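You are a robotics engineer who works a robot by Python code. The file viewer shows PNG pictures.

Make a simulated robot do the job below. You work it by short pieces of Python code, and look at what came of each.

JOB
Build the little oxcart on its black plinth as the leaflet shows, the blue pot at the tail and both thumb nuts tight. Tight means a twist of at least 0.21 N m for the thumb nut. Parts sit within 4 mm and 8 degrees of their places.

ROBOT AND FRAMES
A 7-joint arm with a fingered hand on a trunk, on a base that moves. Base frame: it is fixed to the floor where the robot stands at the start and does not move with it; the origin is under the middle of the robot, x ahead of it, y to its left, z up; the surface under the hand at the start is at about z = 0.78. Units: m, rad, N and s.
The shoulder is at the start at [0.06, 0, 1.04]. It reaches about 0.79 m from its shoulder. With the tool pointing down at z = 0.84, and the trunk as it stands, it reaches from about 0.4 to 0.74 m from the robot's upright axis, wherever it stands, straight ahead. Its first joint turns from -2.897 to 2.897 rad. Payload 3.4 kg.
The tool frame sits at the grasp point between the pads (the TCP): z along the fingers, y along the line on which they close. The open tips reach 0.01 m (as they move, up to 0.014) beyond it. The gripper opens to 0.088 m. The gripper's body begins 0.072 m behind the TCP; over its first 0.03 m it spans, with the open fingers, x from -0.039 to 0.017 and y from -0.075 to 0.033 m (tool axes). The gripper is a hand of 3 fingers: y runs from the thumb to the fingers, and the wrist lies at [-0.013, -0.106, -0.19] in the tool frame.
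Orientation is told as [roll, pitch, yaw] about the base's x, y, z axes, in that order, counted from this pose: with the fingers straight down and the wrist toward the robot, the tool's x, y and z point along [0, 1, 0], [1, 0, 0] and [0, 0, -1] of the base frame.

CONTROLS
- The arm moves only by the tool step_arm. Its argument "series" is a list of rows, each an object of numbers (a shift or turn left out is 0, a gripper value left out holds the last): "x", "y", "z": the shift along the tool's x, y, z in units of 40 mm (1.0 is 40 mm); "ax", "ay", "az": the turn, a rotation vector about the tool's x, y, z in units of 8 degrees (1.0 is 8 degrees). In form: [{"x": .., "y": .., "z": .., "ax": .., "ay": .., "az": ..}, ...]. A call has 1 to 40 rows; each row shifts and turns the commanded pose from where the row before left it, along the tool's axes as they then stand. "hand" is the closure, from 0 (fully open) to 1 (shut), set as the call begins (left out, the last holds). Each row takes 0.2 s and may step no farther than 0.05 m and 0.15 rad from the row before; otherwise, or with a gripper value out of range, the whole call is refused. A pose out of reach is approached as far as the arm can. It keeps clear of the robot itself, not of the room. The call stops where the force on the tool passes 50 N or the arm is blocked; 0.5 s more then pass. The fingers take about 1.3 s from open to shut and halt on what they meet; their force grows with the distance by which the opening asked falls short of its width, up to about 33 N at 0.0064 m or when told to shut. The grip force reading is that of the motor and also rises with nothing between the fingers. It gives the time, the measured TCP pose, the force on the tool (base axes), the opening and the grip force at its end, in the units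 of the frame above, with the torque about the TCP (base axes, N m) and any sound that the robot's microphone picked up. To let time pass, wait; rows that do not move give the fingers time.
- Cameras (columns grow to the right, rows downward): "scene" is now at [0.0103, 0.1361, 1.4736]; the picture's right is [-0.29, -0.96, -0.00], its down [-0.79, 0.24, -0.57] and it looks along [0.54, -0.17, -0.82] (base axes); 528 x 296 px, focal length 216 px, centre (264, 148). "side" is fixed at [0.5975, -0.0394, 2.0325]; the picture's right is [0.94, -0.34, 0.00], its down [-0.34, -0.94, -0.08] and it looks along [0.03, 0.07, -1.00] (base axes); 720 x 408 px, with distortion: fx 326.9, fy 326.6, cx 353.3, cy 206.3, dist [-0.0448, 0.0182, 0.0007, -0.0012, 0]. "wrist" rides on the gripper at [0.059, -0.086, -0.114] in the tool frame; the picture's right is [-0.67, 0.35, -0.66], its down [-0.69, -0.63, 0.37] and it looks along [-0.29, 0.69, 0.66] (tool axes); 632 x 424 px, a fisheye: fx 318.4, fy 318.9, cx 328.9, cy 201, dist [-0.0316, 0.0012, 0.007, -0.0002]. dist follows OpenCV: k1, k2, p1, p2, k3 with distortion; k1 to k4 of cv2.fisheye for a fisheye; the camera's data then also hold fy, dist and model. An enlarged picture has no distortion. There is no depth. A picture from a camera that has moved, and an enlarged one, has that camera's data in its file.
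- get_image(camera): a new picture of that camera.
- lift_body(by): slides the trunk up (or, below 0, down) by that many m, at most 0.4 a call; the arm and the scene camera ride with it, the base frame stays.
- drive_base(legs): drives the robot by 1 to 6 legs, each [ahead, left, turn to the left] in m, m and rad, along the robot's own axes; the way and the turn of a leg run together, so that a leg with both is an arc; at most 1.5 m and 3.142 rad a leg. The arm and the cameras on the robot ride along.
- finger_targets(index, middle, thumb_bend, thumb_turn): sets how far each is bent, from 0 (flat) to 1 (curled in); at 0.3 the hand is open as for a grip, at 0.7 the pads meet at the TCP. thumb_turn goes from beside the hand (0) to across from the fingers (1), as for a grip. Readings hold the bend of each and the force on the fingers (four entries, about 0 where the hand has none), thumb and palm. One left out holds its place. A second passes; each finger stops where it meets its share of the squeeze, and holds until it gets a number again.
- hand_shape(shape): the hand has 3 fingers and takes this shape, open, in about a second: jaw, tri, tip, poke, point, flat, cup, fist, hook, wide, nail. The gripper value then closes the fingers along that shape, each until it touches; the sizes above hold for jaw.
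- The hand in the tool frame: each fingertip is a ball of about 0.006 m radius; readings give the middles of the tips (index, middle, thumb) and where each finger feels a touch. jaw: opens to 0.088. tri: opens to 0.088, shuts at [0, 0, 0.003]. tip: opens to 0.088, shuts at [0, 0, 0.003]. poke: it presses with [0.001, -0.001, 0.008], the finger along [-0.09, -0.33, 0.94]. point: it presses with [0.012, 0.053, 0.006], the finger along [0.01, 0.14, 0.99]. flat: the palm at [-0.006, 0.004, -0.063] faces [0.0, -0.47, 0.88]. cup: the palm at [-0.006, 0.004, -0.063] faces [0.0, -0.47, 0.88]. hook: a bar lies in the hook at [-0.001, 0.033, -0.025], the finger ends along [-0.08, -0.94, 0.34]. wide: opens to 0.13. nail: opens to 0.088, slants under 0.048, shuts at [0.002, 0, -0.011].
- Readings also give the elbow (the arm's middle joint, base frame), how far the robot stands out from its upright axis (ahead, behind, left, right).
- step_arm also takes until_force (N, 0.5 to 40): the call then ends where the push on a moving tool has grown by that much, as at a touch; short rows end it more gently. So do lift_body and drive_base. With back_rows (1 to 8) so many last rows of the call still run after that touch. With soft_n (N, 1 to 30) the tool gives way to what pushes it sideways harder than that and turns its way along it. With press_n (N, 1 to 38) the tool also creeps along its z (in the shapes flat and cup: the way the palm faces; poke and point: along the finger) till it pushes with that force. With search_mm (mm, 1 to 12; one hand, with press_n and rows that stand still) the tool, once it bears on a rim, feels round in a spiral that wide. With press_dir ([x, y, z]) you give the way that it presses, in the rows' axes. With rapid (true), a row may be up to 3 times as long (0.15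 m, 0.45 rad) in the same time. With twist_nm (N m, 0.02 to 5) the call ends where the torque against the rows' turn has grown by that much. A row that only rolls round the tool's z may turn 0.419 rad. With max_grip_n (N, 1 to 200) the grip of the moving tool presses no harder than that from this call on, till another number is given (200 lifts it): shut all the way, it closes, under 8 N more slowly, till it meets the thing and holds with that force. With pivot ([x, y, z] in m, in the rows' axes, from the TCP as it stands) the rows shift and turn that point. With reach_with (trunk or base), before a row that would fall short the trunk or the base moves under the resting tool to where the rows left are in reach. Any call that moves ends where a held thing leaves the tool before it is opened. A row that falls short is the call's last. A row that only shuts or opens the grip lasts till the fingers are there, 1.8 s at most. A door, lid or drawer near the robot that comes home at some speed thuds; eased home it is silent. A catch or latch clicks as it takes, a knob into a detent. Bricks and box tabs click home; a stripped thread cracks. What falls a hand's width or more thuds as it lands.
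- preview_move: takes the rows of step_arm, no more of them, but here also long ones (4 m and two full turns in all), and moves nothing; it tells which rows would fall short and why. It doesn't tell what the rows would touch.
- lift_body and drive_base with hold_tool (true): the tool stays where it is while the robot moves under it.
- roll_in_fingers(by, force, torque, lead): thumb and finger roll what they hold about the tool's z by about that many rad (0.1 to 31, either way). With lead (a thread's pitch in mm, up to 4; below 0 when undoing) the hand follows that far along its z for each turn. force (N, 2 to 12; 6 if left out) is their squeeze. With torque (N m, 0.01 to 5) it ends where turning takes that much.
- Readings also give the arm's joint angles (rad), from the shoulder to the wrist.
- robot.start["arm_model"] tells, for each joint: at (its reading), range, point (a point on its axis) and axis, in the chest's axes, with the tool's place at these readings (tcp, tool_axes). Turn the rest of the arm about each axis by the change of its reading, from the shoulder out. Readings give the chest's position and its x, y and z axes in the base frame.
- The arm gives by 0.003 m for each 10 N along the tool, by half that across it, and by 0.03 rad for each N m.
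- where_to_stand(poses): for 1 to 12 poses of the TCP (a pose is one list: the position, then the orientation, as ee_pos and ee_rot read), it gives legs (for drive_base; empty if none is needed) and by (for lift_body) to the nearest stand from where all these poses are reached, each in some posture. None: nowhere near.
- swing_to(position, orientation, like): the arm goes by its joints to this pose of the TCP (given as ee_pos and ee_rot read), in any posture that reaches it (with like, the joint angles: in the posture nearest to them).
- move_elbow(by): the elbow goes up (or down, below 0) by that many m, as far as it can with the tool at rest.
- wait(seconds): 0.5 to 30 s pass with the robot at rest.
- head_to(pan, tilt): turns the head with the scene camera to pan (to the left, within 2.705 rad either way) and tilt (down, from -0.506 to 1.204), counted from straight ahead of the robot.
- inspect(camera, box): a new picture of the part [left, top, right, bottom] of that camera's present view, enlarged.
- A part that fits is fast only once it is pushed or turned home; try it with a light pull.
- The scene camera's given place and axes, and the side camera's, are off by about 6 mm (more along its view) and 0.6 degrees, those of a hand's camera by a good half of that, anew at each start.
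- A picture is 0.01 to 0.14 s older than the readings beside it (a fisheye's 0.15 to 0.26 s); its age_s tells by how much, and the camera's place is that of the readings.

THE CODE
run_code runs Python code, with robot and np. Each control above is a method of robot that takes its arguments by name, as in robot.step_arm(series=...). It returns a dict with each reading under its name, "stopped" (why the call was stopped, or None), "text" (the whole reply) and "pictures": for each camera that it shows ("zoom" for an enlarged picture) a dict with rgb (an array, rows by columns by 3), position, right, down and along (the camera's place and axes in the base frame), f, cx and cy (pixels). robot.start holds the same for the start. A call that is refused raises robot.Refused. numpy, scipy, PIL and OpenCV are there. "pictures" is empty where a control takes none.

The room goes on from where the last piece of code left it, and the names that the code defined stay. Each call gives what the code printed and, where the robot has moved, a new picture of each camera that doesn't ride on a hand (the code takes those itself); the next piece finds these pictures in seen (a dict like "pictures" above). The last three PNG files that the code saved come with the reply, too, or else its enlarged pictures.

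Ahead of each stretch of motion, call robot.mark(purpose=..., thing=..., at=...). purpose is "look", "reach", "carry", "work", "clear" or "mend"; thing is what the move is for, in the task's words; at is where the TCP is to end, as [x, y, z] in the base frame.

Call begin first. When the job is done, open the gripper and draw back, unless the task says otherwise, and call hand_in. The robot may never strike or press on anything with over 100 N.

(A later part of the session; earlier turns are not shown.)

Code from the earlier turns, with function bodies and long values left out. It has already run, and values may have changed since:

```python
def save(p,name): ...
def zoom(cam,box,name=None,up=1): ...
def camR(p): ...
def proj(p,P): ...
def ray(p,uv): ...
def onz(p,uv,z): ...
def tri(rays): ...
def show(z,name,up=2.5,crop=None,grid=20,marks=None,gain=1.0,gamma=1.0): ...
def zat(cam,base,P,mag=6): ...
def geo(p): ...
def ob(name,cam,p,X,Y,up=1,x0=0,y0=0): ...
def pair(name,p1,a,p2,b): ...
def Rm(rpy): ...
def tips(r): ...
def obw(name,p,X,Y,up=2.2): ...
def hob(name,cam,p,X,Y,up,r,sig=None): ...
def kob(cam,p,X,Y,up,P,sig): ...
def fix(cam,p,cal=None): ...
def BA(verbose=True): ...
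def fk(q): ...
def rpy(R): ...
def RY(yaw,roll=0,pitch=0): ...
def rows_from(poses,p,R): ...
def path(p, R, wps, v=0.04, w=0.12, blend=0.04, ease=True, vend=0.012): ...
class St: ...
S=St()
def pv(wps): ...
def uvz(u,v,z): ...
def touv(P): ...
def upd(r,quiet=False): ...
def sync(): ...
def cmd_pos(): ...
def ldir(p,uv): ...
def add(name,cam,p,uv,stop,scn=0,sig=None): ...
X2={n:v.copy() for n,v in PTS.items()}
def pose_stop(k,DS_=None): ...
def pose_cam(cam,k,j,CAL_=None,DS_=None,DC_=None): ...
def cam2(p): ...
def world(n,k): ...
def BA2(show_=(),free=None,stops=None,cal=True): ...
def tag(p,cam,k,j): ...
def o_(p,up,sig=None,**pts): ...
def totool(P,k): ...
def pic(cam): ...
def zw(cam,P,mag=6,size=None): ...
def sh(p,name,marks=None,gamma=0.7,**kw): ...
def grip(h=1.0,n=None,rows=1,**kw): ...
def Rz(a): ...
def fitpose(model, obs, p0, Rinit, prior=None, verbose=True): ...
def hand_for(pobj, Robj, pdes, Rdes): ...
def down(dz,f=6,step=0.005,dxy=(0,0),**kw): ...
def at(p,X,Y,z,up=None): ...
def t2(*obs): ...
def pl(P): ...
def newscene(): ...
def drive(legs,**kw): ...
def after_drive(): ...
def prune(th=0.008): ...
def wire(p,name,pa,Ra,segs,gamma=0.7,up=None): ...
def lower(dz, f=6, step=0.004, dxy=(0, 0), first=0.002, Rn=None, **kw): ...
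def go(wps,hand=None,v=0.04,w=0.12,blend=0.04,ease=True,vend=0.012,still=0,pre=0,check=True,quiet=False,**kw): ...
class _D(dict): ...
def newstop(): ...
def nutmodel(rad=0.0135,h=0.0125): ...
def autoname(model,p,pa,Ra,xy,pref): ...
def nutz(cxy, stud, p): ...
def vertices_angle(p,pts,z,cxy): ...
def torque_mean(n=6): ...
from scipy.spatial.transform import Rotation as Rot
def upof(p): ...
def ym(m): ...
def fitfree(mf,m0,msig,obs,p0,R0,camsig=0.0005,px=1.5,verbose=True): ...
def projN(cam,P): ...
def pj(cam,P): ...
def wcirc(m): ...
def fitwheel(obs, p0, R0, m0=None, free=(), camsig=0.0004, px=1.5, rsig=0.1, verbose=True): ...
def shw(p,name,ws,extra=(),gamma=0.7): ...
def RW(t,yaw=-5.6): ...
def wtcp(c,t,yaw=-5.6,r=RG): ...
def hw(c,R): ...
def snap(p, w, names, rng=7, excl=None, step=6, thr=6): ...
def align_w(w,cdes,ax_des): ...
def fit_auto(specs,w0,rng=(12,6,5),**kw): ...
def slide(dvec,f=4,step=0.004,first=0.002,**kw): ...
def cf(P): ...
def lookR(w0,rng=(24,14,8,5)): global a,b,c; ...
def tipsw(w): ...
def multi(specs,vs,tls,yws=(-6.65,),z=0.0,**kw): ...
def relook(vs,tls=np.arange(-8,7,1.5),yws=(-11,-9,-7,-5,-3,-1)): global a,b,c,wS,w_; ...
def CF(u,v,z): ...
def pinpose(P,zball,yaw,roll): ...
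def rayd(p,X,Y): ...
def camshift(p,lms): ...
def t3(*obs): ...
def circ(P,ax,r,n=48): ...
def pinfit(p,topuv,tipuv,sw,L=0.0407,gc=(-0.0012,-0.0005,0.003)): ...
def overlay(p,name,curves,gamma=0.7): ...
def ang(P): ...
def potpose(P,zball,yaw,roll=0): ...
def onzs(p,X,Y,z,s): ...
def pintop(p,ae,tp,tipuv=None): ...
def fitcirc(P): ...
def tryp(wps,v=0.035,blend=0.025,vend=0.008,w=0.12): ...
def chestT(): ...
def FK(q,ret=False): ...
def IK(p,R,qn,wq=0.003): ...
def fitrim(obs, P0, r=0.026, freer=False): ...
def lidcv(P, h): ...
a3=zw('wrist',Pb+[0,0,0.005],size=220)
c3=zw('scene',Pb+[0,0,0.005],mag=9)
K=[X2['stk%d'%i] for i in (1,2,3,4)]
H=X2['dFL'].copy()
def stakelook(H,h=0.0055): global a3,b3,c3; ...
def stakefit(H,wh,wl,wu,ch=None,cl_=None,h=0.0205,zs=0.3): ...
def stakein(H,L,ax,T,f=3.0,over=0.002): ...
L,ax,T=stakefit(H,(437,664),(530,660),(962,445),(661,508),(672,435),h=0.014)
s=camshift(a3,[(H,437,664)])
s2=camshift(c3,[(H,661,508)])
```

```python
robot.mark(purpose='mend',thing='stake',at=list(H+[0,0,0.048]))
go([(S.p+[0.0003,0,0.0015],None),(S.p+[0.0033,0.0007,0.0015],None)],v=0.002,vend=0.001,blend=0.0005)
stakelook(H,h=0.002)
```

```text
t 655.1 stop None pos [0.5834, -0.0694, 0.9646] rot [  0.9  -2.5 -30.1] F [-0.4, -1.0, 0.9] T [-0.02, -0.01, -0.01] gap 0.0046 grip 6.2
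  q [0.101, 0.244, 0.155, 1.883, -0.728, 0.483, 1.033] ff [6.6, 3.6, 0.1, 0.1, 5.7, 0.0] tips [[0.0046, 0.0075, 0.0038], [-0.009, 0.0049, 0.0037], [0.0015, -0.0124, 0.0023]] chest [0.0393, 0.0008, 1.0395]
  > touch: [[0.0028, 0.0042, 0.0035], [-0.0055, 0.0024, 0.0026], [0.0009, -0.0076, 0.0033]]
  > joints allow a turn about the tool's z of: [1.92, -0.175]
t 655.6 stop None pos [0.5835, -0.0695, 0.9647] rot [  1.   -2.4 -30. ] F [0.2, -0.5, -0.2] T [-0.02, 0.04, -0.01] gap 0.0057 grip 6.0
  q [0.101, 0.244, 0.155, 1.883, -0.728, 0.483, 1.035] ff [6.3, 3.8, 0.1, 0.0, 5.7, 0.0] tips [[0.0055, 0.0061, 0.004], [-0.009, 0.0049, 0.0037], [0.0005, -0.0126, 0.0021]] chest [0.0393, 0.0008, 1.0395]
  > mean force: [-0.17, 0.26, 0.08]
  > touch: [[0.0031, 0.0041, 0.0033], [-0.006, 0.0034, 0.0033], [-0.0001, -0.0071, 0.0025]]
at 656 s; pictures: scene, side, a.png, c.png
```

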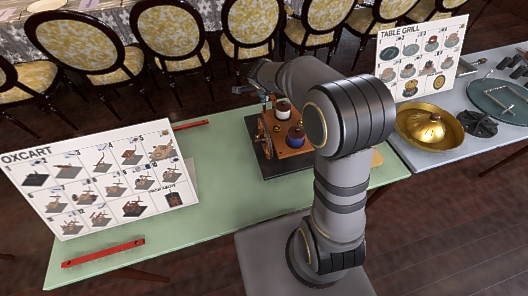

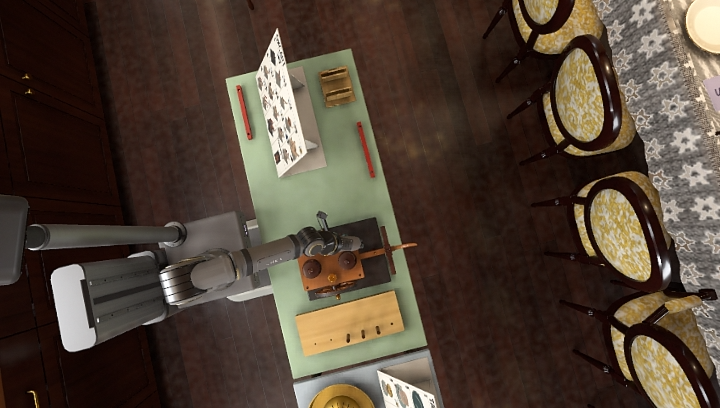

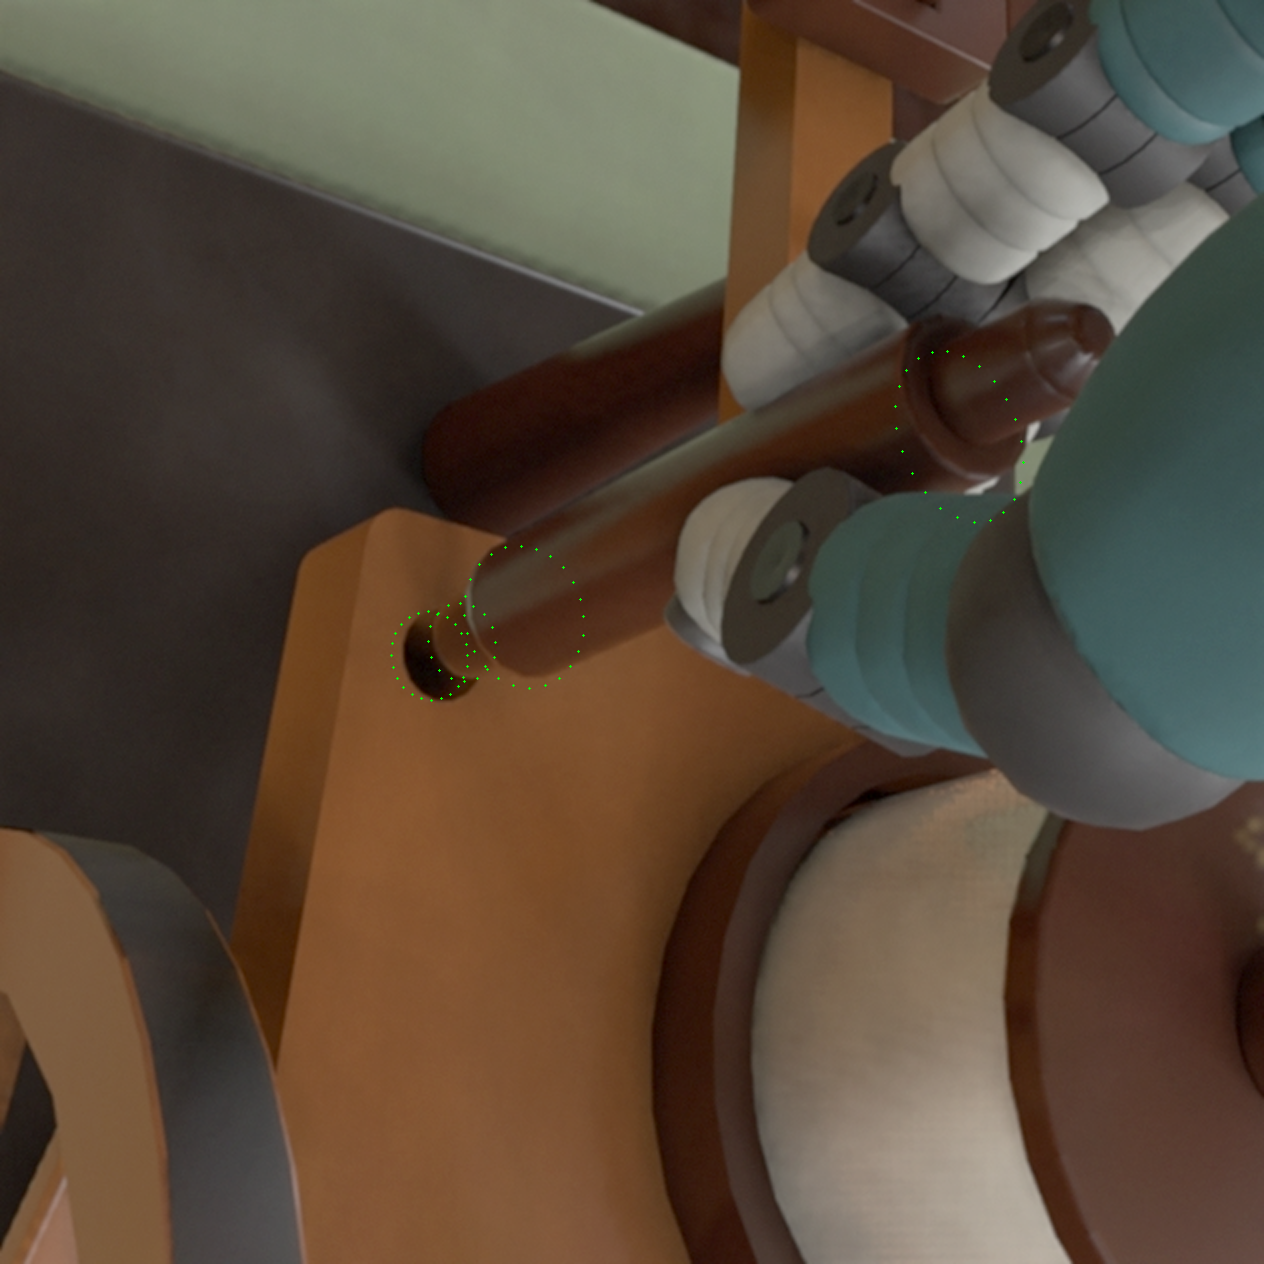

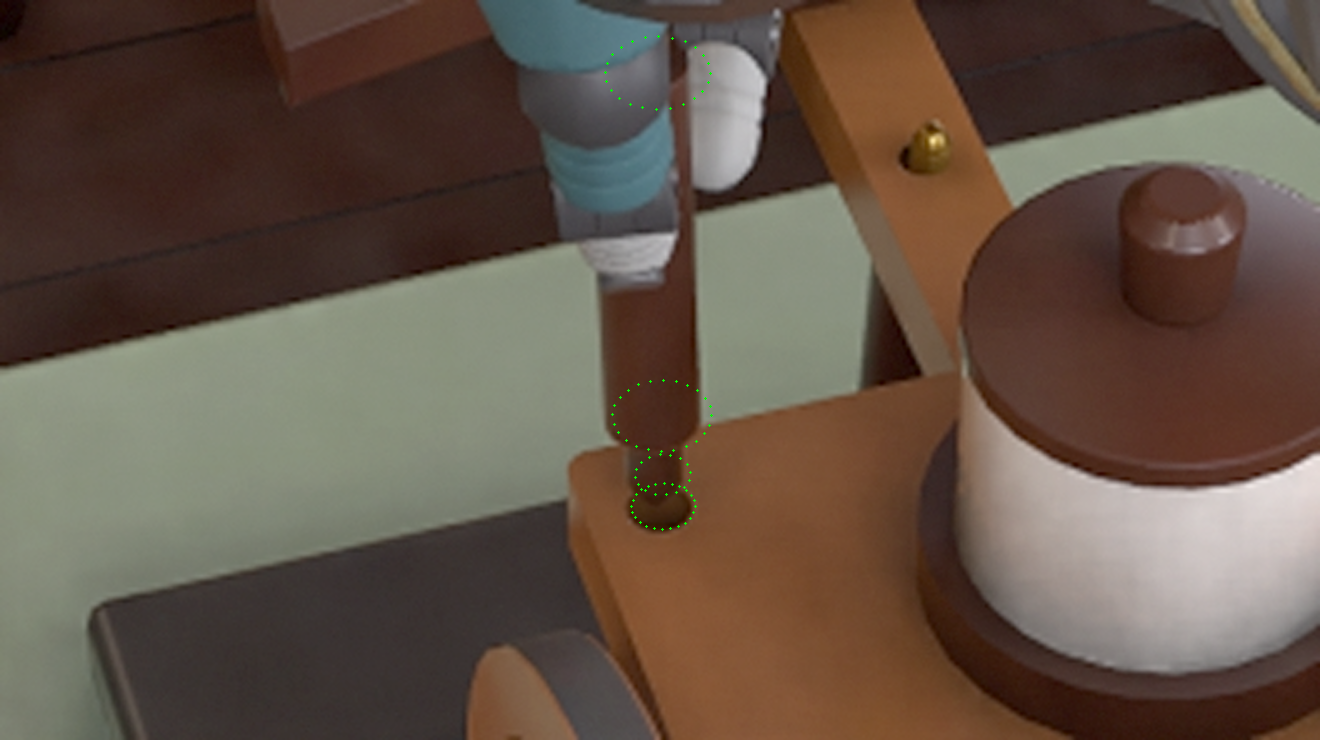

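```python
L,ax,T=stakefit(H,(441,656),(528,606),(966,398),(661,508),(653,415),h=0.0165)
robot.mark(purpose='carry',thing='stake',at=list(H+[0,0,0.048]))
def stakedown(H,L,ax,T,f=3.0,over=0.002,k=0.5):
    dep=L[2]-H[2]+over; p0=S.p.copy(); d0=(H-T)[:2]*k; d1=(H-(L-ax*0.045))[:2]*0.6
    dzs=np.r_[0.0015,np.linspace(0.0015,dep,int(np.ceil((dep-0.0015)/0.003))+1)[1:]]; z1=T[2]-H[2]+0.002
    ps=[(p0+np.r_[d0+(d1-d0)*np.clip((dz-z1)/(dep-z1),0,1),-dz],S.R) for dz in dzs]
    r=upd(robot.step_arm(series=rows_from(ps,S.p,S.R),until_force=f)); after_drive()
    print('went down',round((p0[2]-S.p[2])*1e3,1),'expected',round((dep-over)*1e3,1))
stakedown(H,L,ax,T,k=0.3)
stakelook(H,h=-0.015)
```

```text
shift [ 0.1  0.9 -0.5] low [ 1.   0.6 16.6] up [ 3.1  0.  75.6] tip [0.6 0.7 4.6] lean [-2.   0.5]
t 657.6 stop None pos [0.5819, -0.0691, 0.9491] rot [  1.   -2.4 -30. ] F [0.1, -0.5, 2.7] T [-0.01, 0.0, 0.0] gap 0.0057 grip 8.3
  q [0.073, 0.269, 0.126, 1.909, -0.792, 0.442, 1.11] ff [6.3, 3.4, 0.1, 0.0, 5.8, 0.0] tips [[0.0055, 0.0061, 0.004], [-0.009, 0.0049, 0.0037], [0.0005, -0.0126, 0.0021]] chest [0.0391, 0.0008, 1.0395]
  > touch: [[0.0027, 0.0035, 0.0029], [-0.0054, 0.0034, 0.0027], [0.0012, -0.0069, 0.0021]]
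  > joints allow a turn about the tool's z of: [2.094, -0.175]
cmd [ 0.5813 -0.07    0.947 ] [ -9.8034   0.3705 -14.2628]
went down 18.7 expected 16.6
t 658.1 stop None pos [0.5816, -0.0692, 0.9491] rot [  1.   -2.4 -30. ] F [-0.1, 0.3, 3.1] T [0.02, 0.02, -0.01] gap 0.0048 grip 9.6
  q [0.075, 0.269, 0.126, 1.911, -0.792, 0.442, 1.108] ff [8.2, 4.3, 0.0, 0.1, 8.5, 0.0] tips [[0.0044, 0.0065, 0.0026], [-0.009, 0.0049, 0.0037], [0.0, -0.0108, 0.0018]] chest [0.039, 0.0008, 1.0395]
  > mean force: [-0.14, -0.04, 2.73]
  > touch: [[0.0035, 0.0034, 0.003], [-0.0065, 0.0024, 0.0019], [-0.0001, -0.0074, 0.0019]]
at 658 s; pictures: scene, side, a.png, c.png
```

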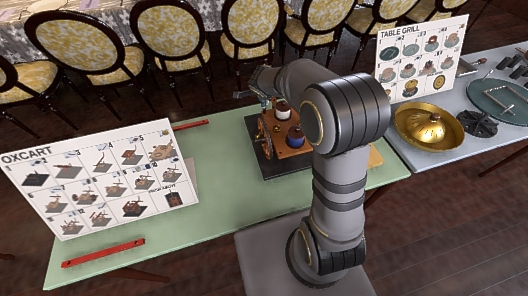

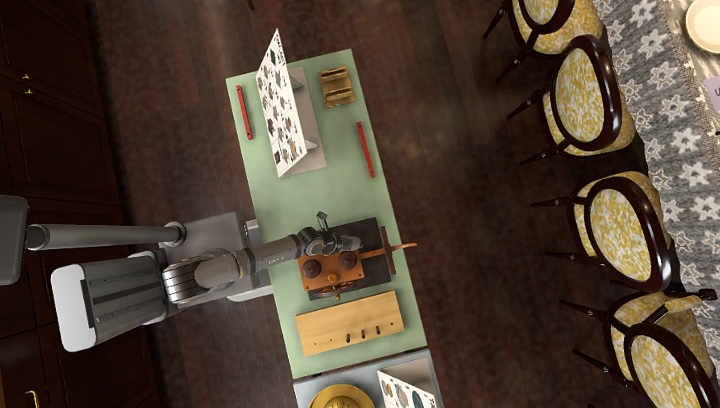

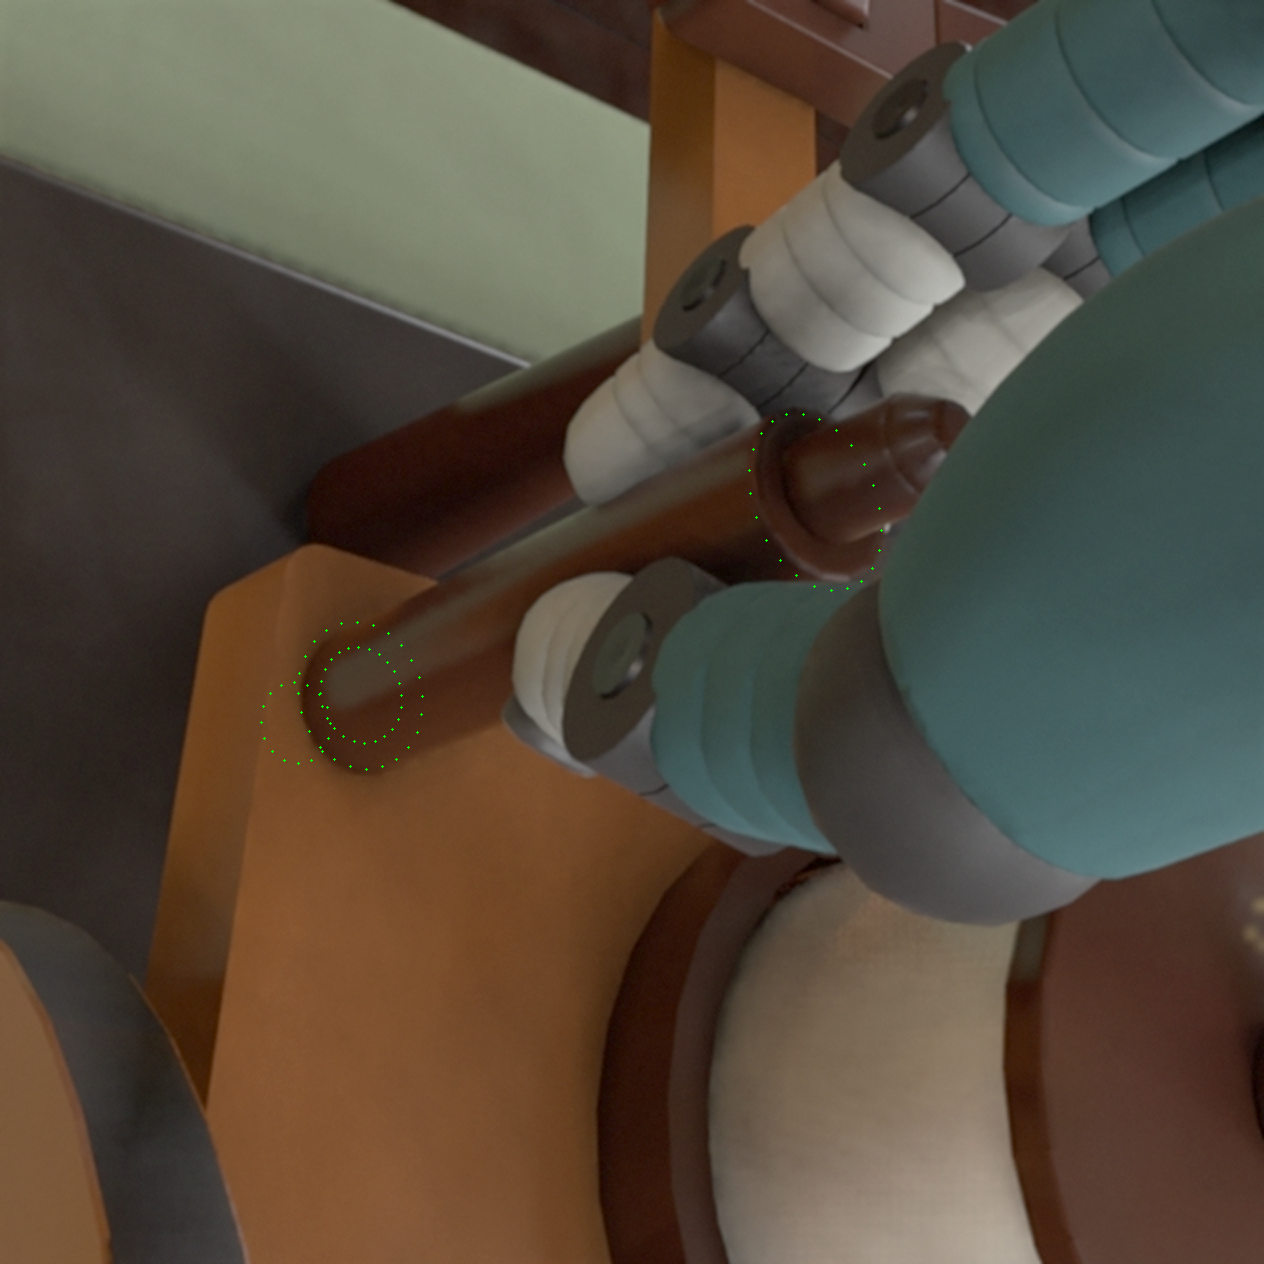

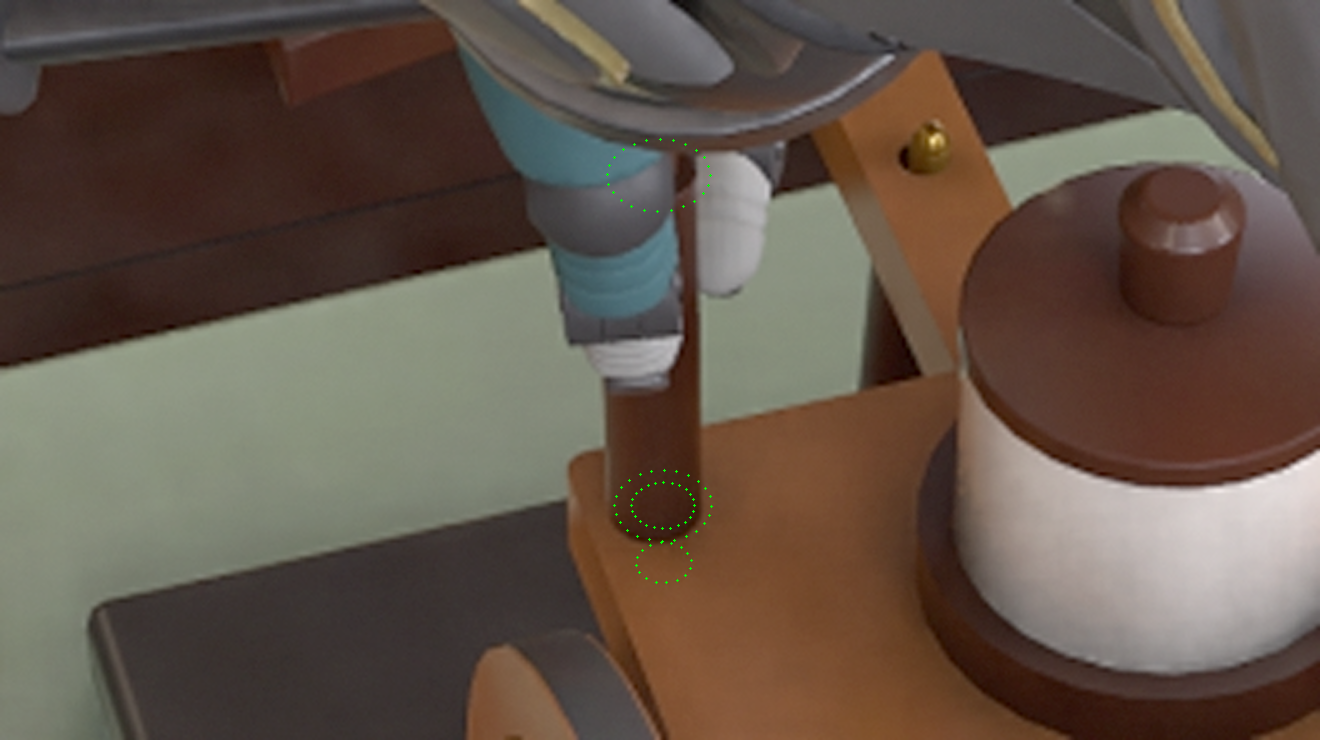

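```python
robot.mark(purpose='clear',thing='stake',at=list(S.p+[0,0,0.05]))
grip(0.68,rows=1)
ph,Rh=pinpose(K[2],0.897,-30,0)
robot.mark(purpose='reach',thing='stake',at=list(ph-[0,0,0.04]))
go([(S.p+[0,0,0.058],None),(np.array([0.562,-0.36,0.995]),RY(-30)),(ph+[0,0,0.025],Rh),(ph,Rh)],v=0.04,blend=0.015,vend=0.01)
upd(robot.wait(seconds=0.5)); newstop()
a1=zw('wrist',K[2]-[0,0,0.03],size=200); b1=zw('side',H,mag=15)
mk=[K[2],K[2]-[0,0,0.0725]]
sh(a1,'a.png',marks=mk); sh(b1,'b.png',marks=[H,H+[0,0,0.0725]])
```

```text
t 659.4 stop None pos [0.5808, -0.069, 0.9475] rot [  1.   -2.4 -30. ] F [-0.4, -0.1, -0.1] T [-0.03, -0.02, 0.0] gap 0.0282 grip 0.0
  q [0.073, 0.271, 0.126, 1.911, -0.794, 0.44, 1.11] ff [0.0, 0.0, 0.1, 0.1, 0.1, 0.0] tips [[0.0054, 0.0198, 0.0031], [-0.0094, 0.02, 0.0032], [-0.0001, -0.021, 0.0032]] chest [0.0393, 0.0008, 1.0394]
  > mean force: [-0.31, -0.05, 1.07]
  > joints allow a turn about the tool's z of: [2.094, -0.175]
t 662.9 stop None pos [0.5599, -0.4025, 0.8984] rot [  0.1  -0.1 -29.7] F [0.3, 0.3, -0.6] T [-0.02, -0.03, 0.02] gap 0.0283 grip 0.0
  q [0.843, 0.831, 0.262, 1.206, -0.023, 0.497, -0.286] ff [0.0, 0.0, 0.1, 0.0, 0.1, 0.0] tips [[0.0054, 0.0198, 0.0031], [-0.0094, 0.02, 0.0032], [-0.0001, -0.021, 0.0032]] chest [0.0392, 0.0011, 1.0399]
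  > joints allow a turn about the tool's z of: [1.396, -0.698]
t 663.4 stop None pos [0.56, -0.4024, 0.8986] rot [  0.1  -0.1 -29.7] F [0.4, -0.4, 0.0] T [-0.03, 0.01, -0.03] gap 0.0283 grip 0.1
  q [0.841, 0.831, 0.262, 1.206, -0.023, 0.497, -0.284] ff [0.0, 0.0, 0.1, 0.0, 0.0, 0.0] tips [[0.0054, 0.0198, 0.0031], [-0.0094, 0.02, 0.0032], [-0.0001, -0.021, 0.0032]] chest [0.0392, 0.0011, 1.0399]
  > mean force: [0.51, -0.6, -0.04]
at 663 s; pictures: scene, side, a.png, b.png
```

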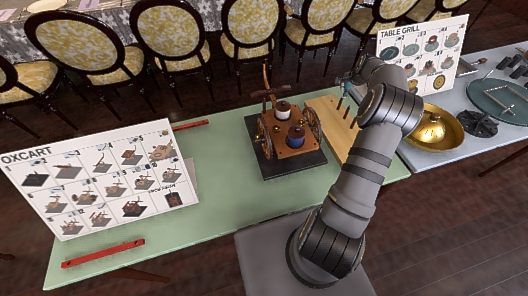

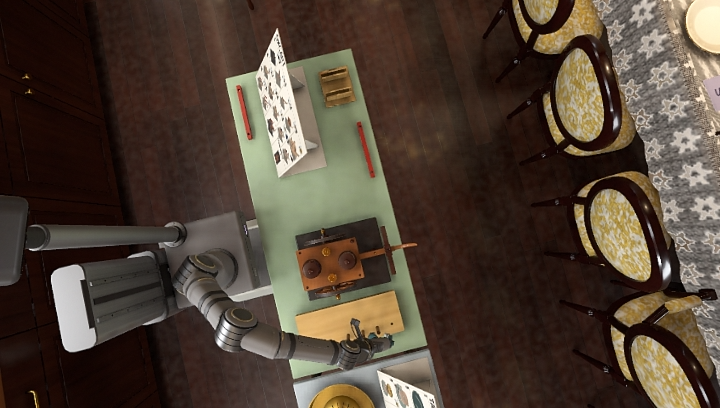

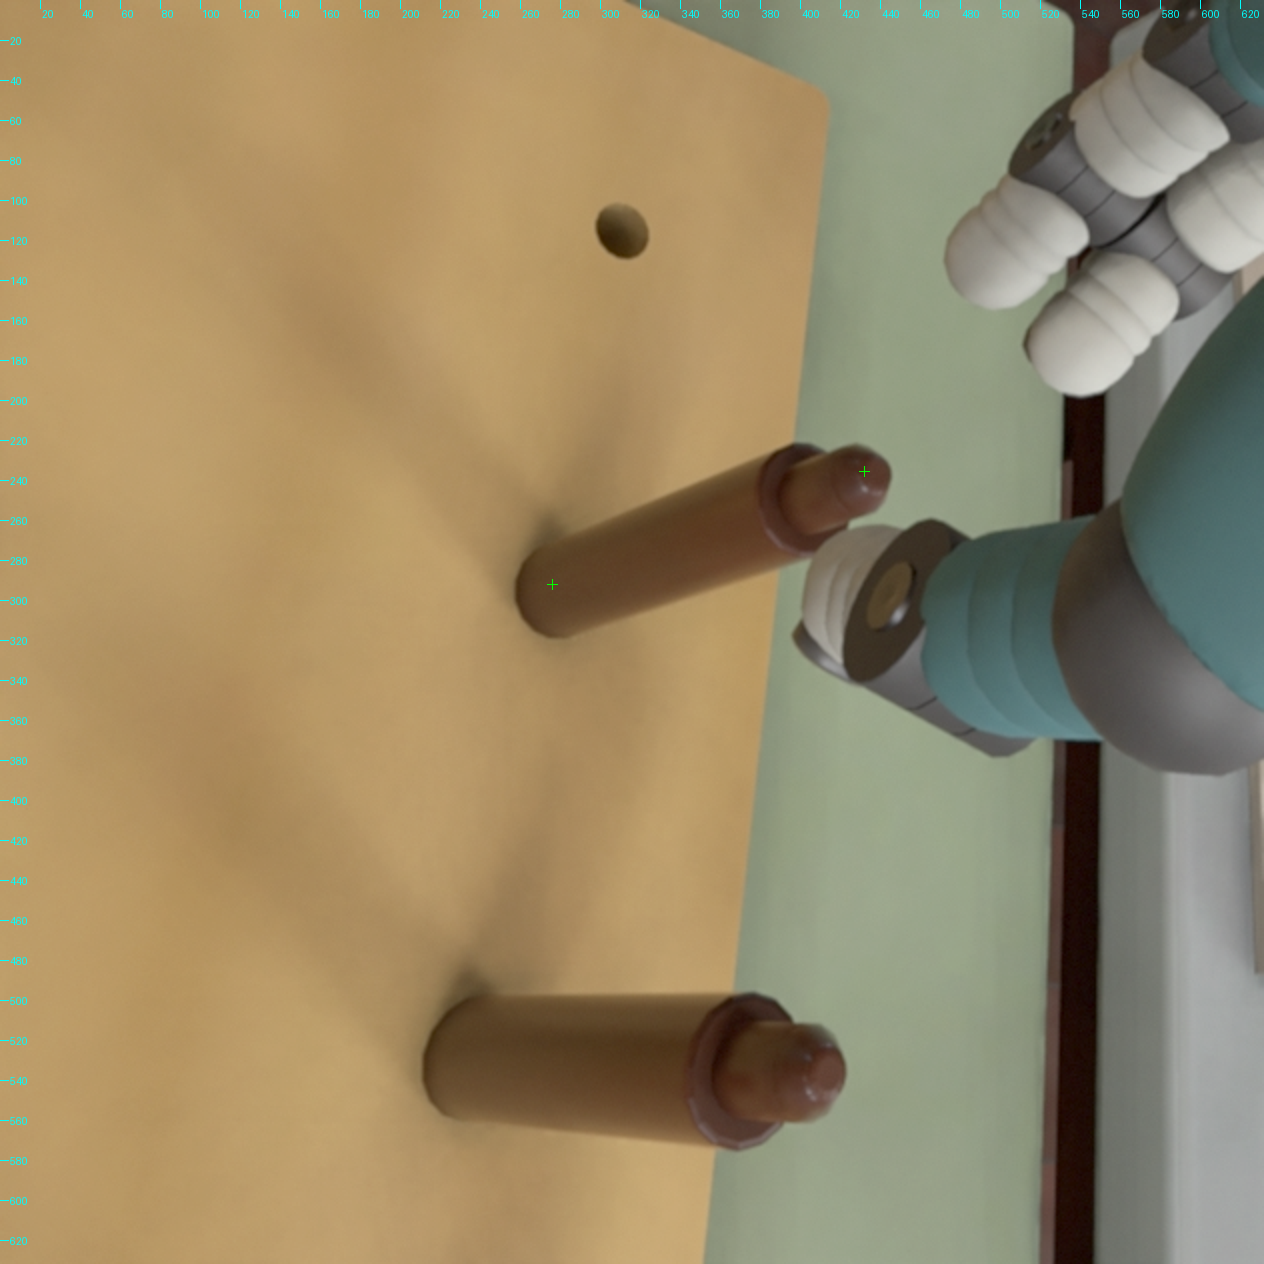

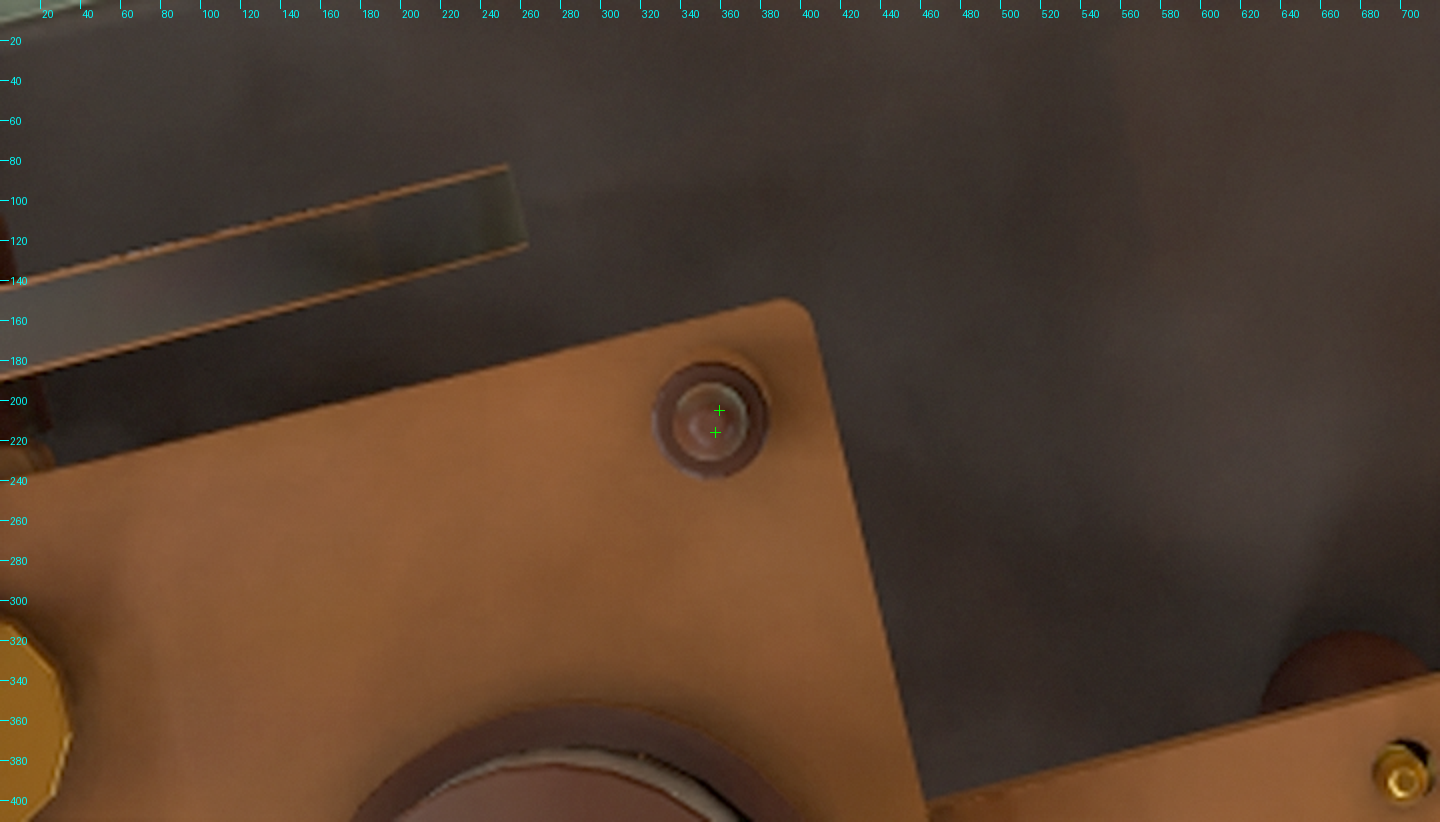

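```python
Km=at(a1,553,591,0.808); print(Km-K[2])
Km=(Km+K[2])/2
pg,Rg=pinpose(Km,0.853,-30,0)
go([(np.r_[pg[:2],S.p[2]-0.008],Rg),(pg,Rg)],v=0.018,blend=0.004,vend=0.007)
grip(1.0,n=9,rows=3)
assert S.r['finger forces'][4]>3
H=X2['dFR'].copy(); H[2]=0.9035
robot.mark(purpose='carry',thing='stake',at=list(H+[0,0,0.048]))
ph,Rh=pinpose(H,0.9675,-27,0)
go([(S.p+[0,0,0.025],None)],v=0.008,vend=0.008)
go([(S.p+[0.002,0.01,0.06],None),(np.array([0.572,-0.28,1.0]),RY(-28)),(ph+[0.002,-0.004,0.028],Rh),(ph,Rh)],v=0.035,blend=0.02,vend=0.007)
stakelook(H,h=0.004)
```

```text
[-0.0008 -0.0002 -0.0726]
t 664.7 stop None pos [0.5604, -0.402, 0.8555] rot [  0.1  -0.1 -29.7] F [-0.7, 0.0, 0.7] T [-0.02, -0.01, 0.01] gap 0.0283 grip 0.0
  q [0.84, 0.909, 0.257, 1.225, -0.024, 0.401, -0.3] ff [0.0, 0.0, 0.0, 0.1, 0.0, 0.0] tips [[0.0054, 0.0198, 0.0031], [-0.0094, 0.02, 0.0032], [-0.0001, -0.021, 0.0032]] chest [0.0393, 0.001, 1.0399]
  > joints allow a turn about the tool's z of: [1.396, -0.873]
t 666.4 stop None pos [0.5603, -0.402, 0.8555] rot [  0.1  -0.1 -29.8] F [-0.7, -0.2, 0.7] T [-0.02, -0.01, 0.0] gap 0.0059 grip 6.9
  q [0.84, 0.908, 0.257, 1.225, -0.024, 0.401, -0.3] ff [3.0, 3.9, 0.0, 0.0, 6.3, 0.0] tips [[0.0053, 0.0093, 0.0023], [-0.0095, 0.0087, 0.0042], [0.0008, -0.009, 0.002]] chest [0.0393, 0.001, 1.0398]
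  > mean force: [-0.23, -0.06, 0.04]
  > touch: [[0.0021, 0.0058, 0.003], [-0.0074, 0.0046, 0.0043], [-0.0009, -0.0046, 0.0031]]
  > joints allow a turn about the tool's z of: [1.396, -0.873]
t 667.7 stop None pos [0.5603, -0.4031, 0.8802] rot [  0.1  -0.1 -29.7] F [-0.4, -0.3, -0.3] T [0.04, 0.0, 0.03] gap 0.0059 grip 6.4
  q [0.84, 0.864, 0.257, 1.215, -0.021, 0.456, -0.293] ff [3.1, 3.7, 0.1, 0.0, 6.1, 0.0] tips [[0.0053, 0.0093, 0.0023], [-0.0095, 0.0087, 0.0042], [0.0008, -0.009, 0.002]] chest [0.0393, 0.0011, 1.0399]
  > touch: [[0.0027, 0.0055, 0.0033], [-0.0062, 0.0048, 0.0033], [-0.0001, -0.0046, 0.003]]
  > joints allow a turn about the tool's z of: [1.396, -0.698]
t 670.7 stop None pos [0.5648, -0.1892, 0.9701] rot [  0.3   0.2 -27.1] F [0.3, 0.5, -0.5] T [0.01, -0.01, 0.0] gap 0.0046 grip 8.0
  q [0.452, 0.29, 0.183, 1.789, -0.237, 0.438, 0.269] ff [4.3, 5.6, 0.1, 0.0, 7.8, 0.0] tips [[0.0045, 0.0085, 0.003], [-0.0095, 0.0087, 0.0042], [0.0008, -0.009, 0.002]] chest [0.0392, 0.0015, 1.0401]
  > touch: [[0.003, 0.0049, 0.0027], [-0.0071, 0.0044, 0.0035], [-0.0004, -0.0053, 0.0036]]
  > joints allow a turn about the tool's z of: [2.094, -1.92]
t 671.2 stop None pos [0.5648, -0.1893, 0.9701] rot [  0.3   0.2 -27.1] F [0.4, 0.0, 0.2] T [0.02, -0.02, 0.01] gap 0.0042 grip 8.2
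  q [0.452, 0.29, 0.185, 1.787, -0.236, 0.438, 0.269] ff [4.0, 6.3, 0.0, 0.1, 7.5, 0.0] tips [[0.0045, 0.0085, 0.003], [-0.0094, 0.009, 0.0037], [0.0011, -0.0086, 0.0038]] chest [0.0392, 0.0015, 1.0401]
  > mean force: [0.53, -0.27, -0.24]
  > touch: [[0.003, 0.0051, 0.003], [-0.0067, 0.0051, 0.0039], [-0.0008, -0.0058, 0.0019]]
at 671 s; pictures: scene, side, a.png, c.png
```

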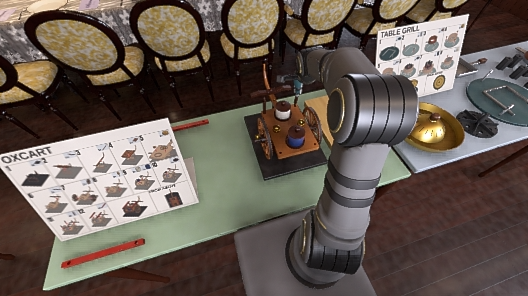

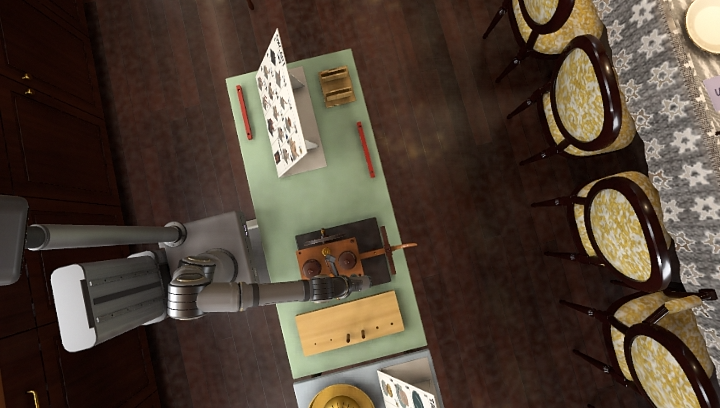

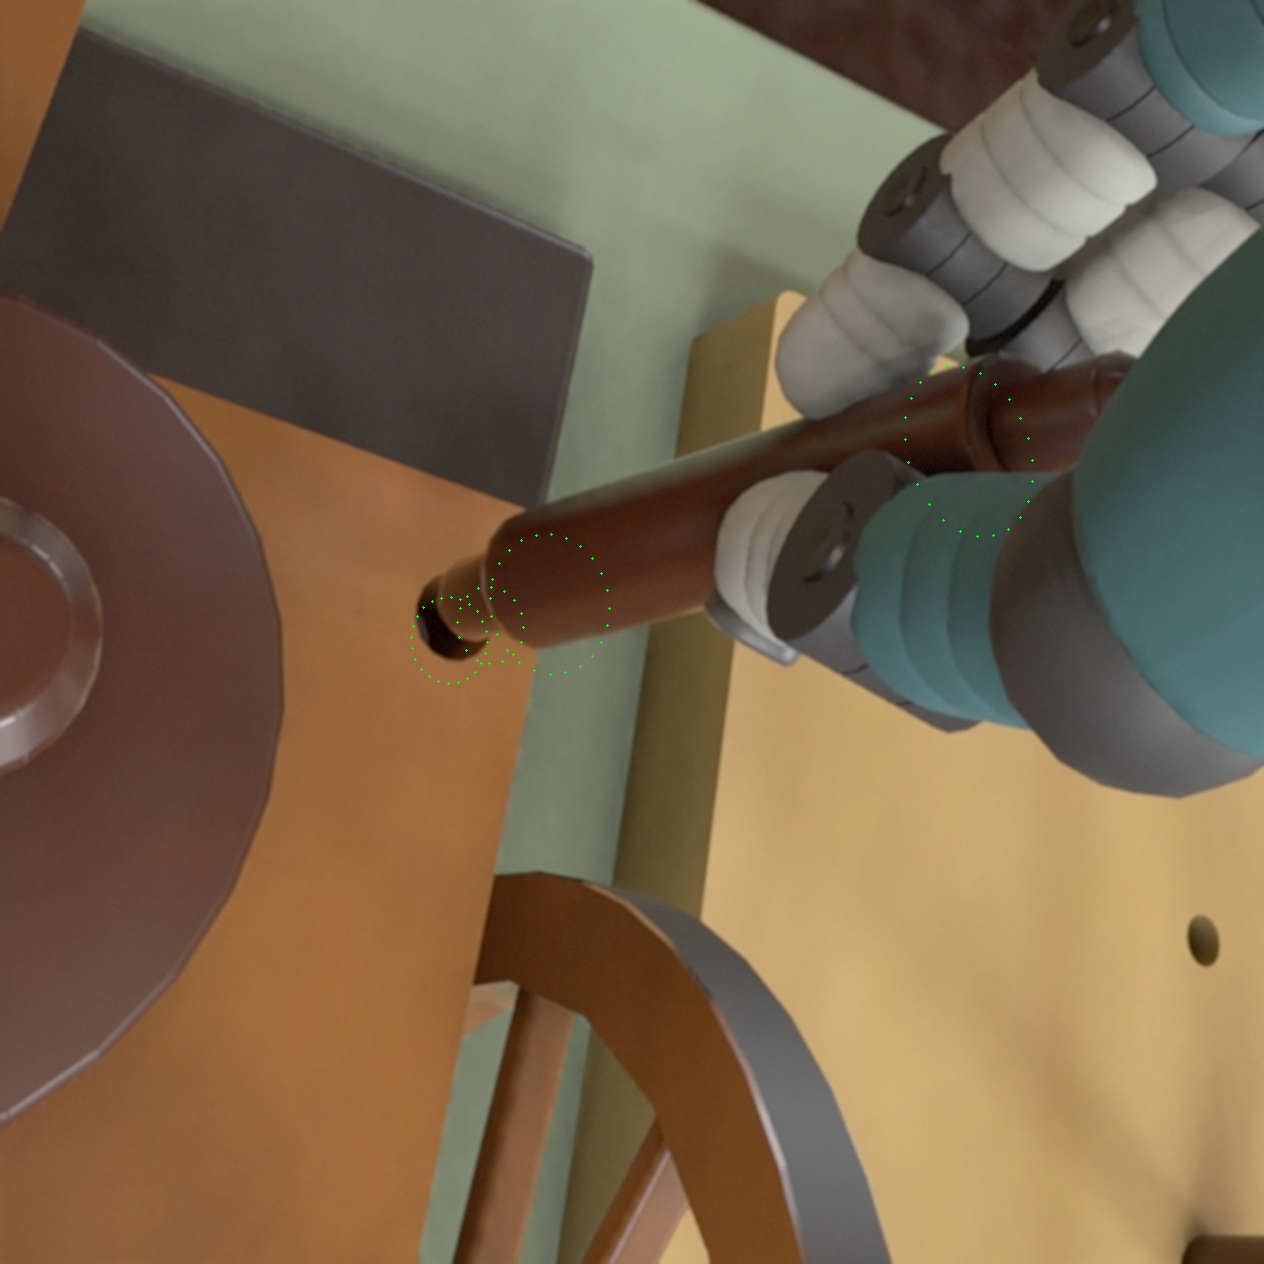

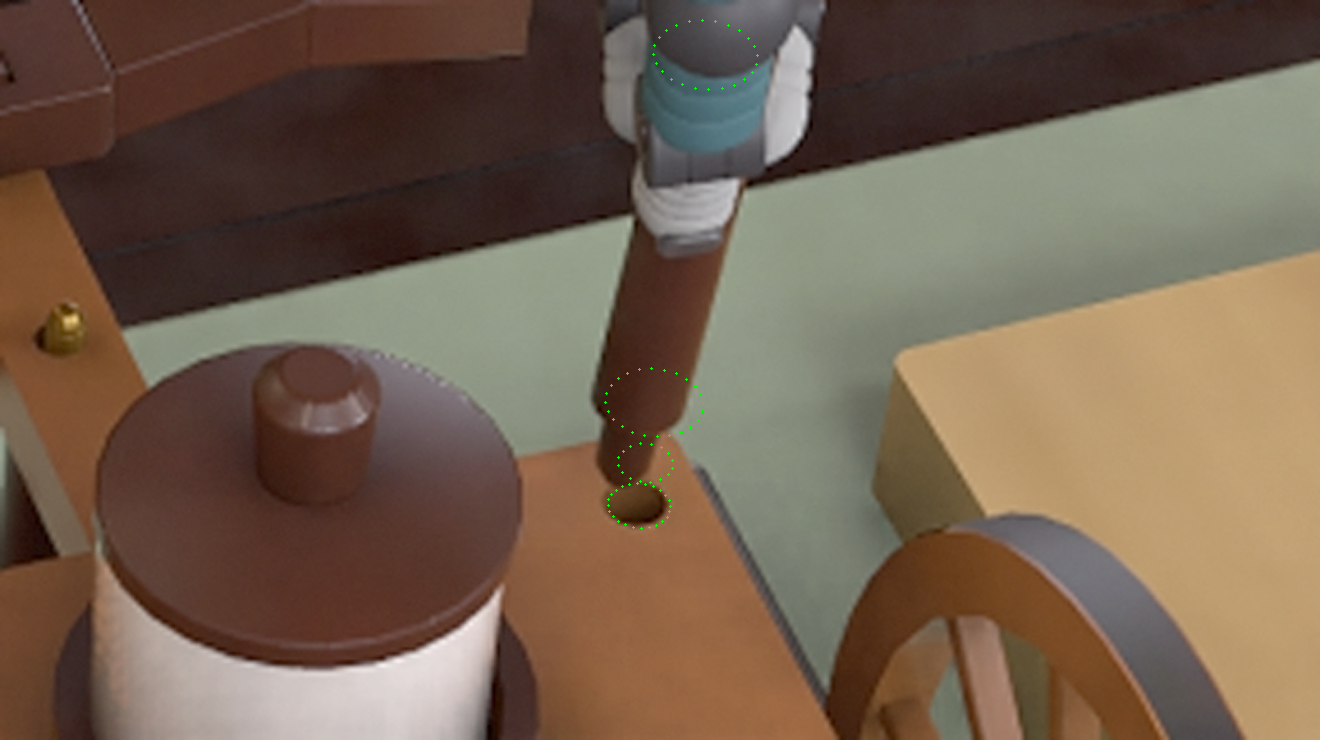

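```python
L,ax,T=stakefit(H,(455,617),(541,577),(1022,438),(637,503),(641,400),h=0.019)
s=camshift(a3,[(H,455,617)]); s2=camshift(c3,[(H,637,503)])
print((t3((a3,472,599,s),(c3,625,460,s2))[0]-H)*1e3)
```

```text
shift [-2.1  0.  -0.6] low [-0.1  1.8 19.5] up [-0.4 -4.4 78.5] tip [-0.   3.1  7.6] lean [0.3 6. ]
[-0.6279  3.4655  9.8154]
at 671 s; pictures: none, as the robot has not moved
```

```python
rv=np.cross(ax,[0,0,-1.]); D=Rot.from_rotvec(rv*0.8).as_matrix()
T2=np.array([T[0]-0.0003,T[1]+0.0002,T[2]])
go([(H+[0,0,0.0052]+D@(S.p-T2),D@S.R)],v=0.003,vend=0.002,w=0.035)
stakelook(H,h=0.002)
```

```text
t 672.6 stop None pos [0.5663, -0.1875, 0.9676] rot [ -4.2  -2.1 -27.2] F [0.2, 0.4, -0.7] T [-0.02, -0.03, 0.0] gap 0.0047 grip 8.8
  q [0.319, 0.276, 0.084, 1.824, -0.429, 0.401, 0.45] ff [3.9, 5.9, 0.1, 0.0, 8.2, 0.0] tips [[0.0045, 0.0085, 0.003], [-0.0104, 0.0068, 0.0042], [0.0011, -0.0086, 0.0038]] chest [0.0413, 0.0004, 1.0402]
  > touch: [[0.003, 0.0045, 0.003], [-0.0081, 0.0052, 0.0032], [-0.0005, -0.0051, 0.0034]]
  > joints allow a turn about the tool's z of: [2.094, -2.094]
t 673.1 stop None pos [0.5663, -0.1874, 0.9675] rot [ -4.2  -2.1 -27.2] F [-0.3, 0.8, 0.1] T [0.01, 0.0, 0.01] gap 0.0047 grip 8.9
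  q [0.319, 0.278, 0.084, 1.824, -0.429, 0.401, 0.45] ff [3.9, 6.0, 0.0, 0.0, 8.3, 0.0] tips [[0.0045, 0.0085, 0.003], [-0.0104, 0.0068, 0.0042], [0.0011, -0.0086, 0.0038]] chest [0.0413, 0.0004, 1.0402]
  > mean force: [-0.01, 0.17, -0.11]
  > touch: [[0.0029, 0.0052, 0.0026], [-0.0079, 0.0048, 0.0033], [-0.0009, -0.0048, 0.0024]]
at 673 s; pictures: scene, side, a.png, c.png
```

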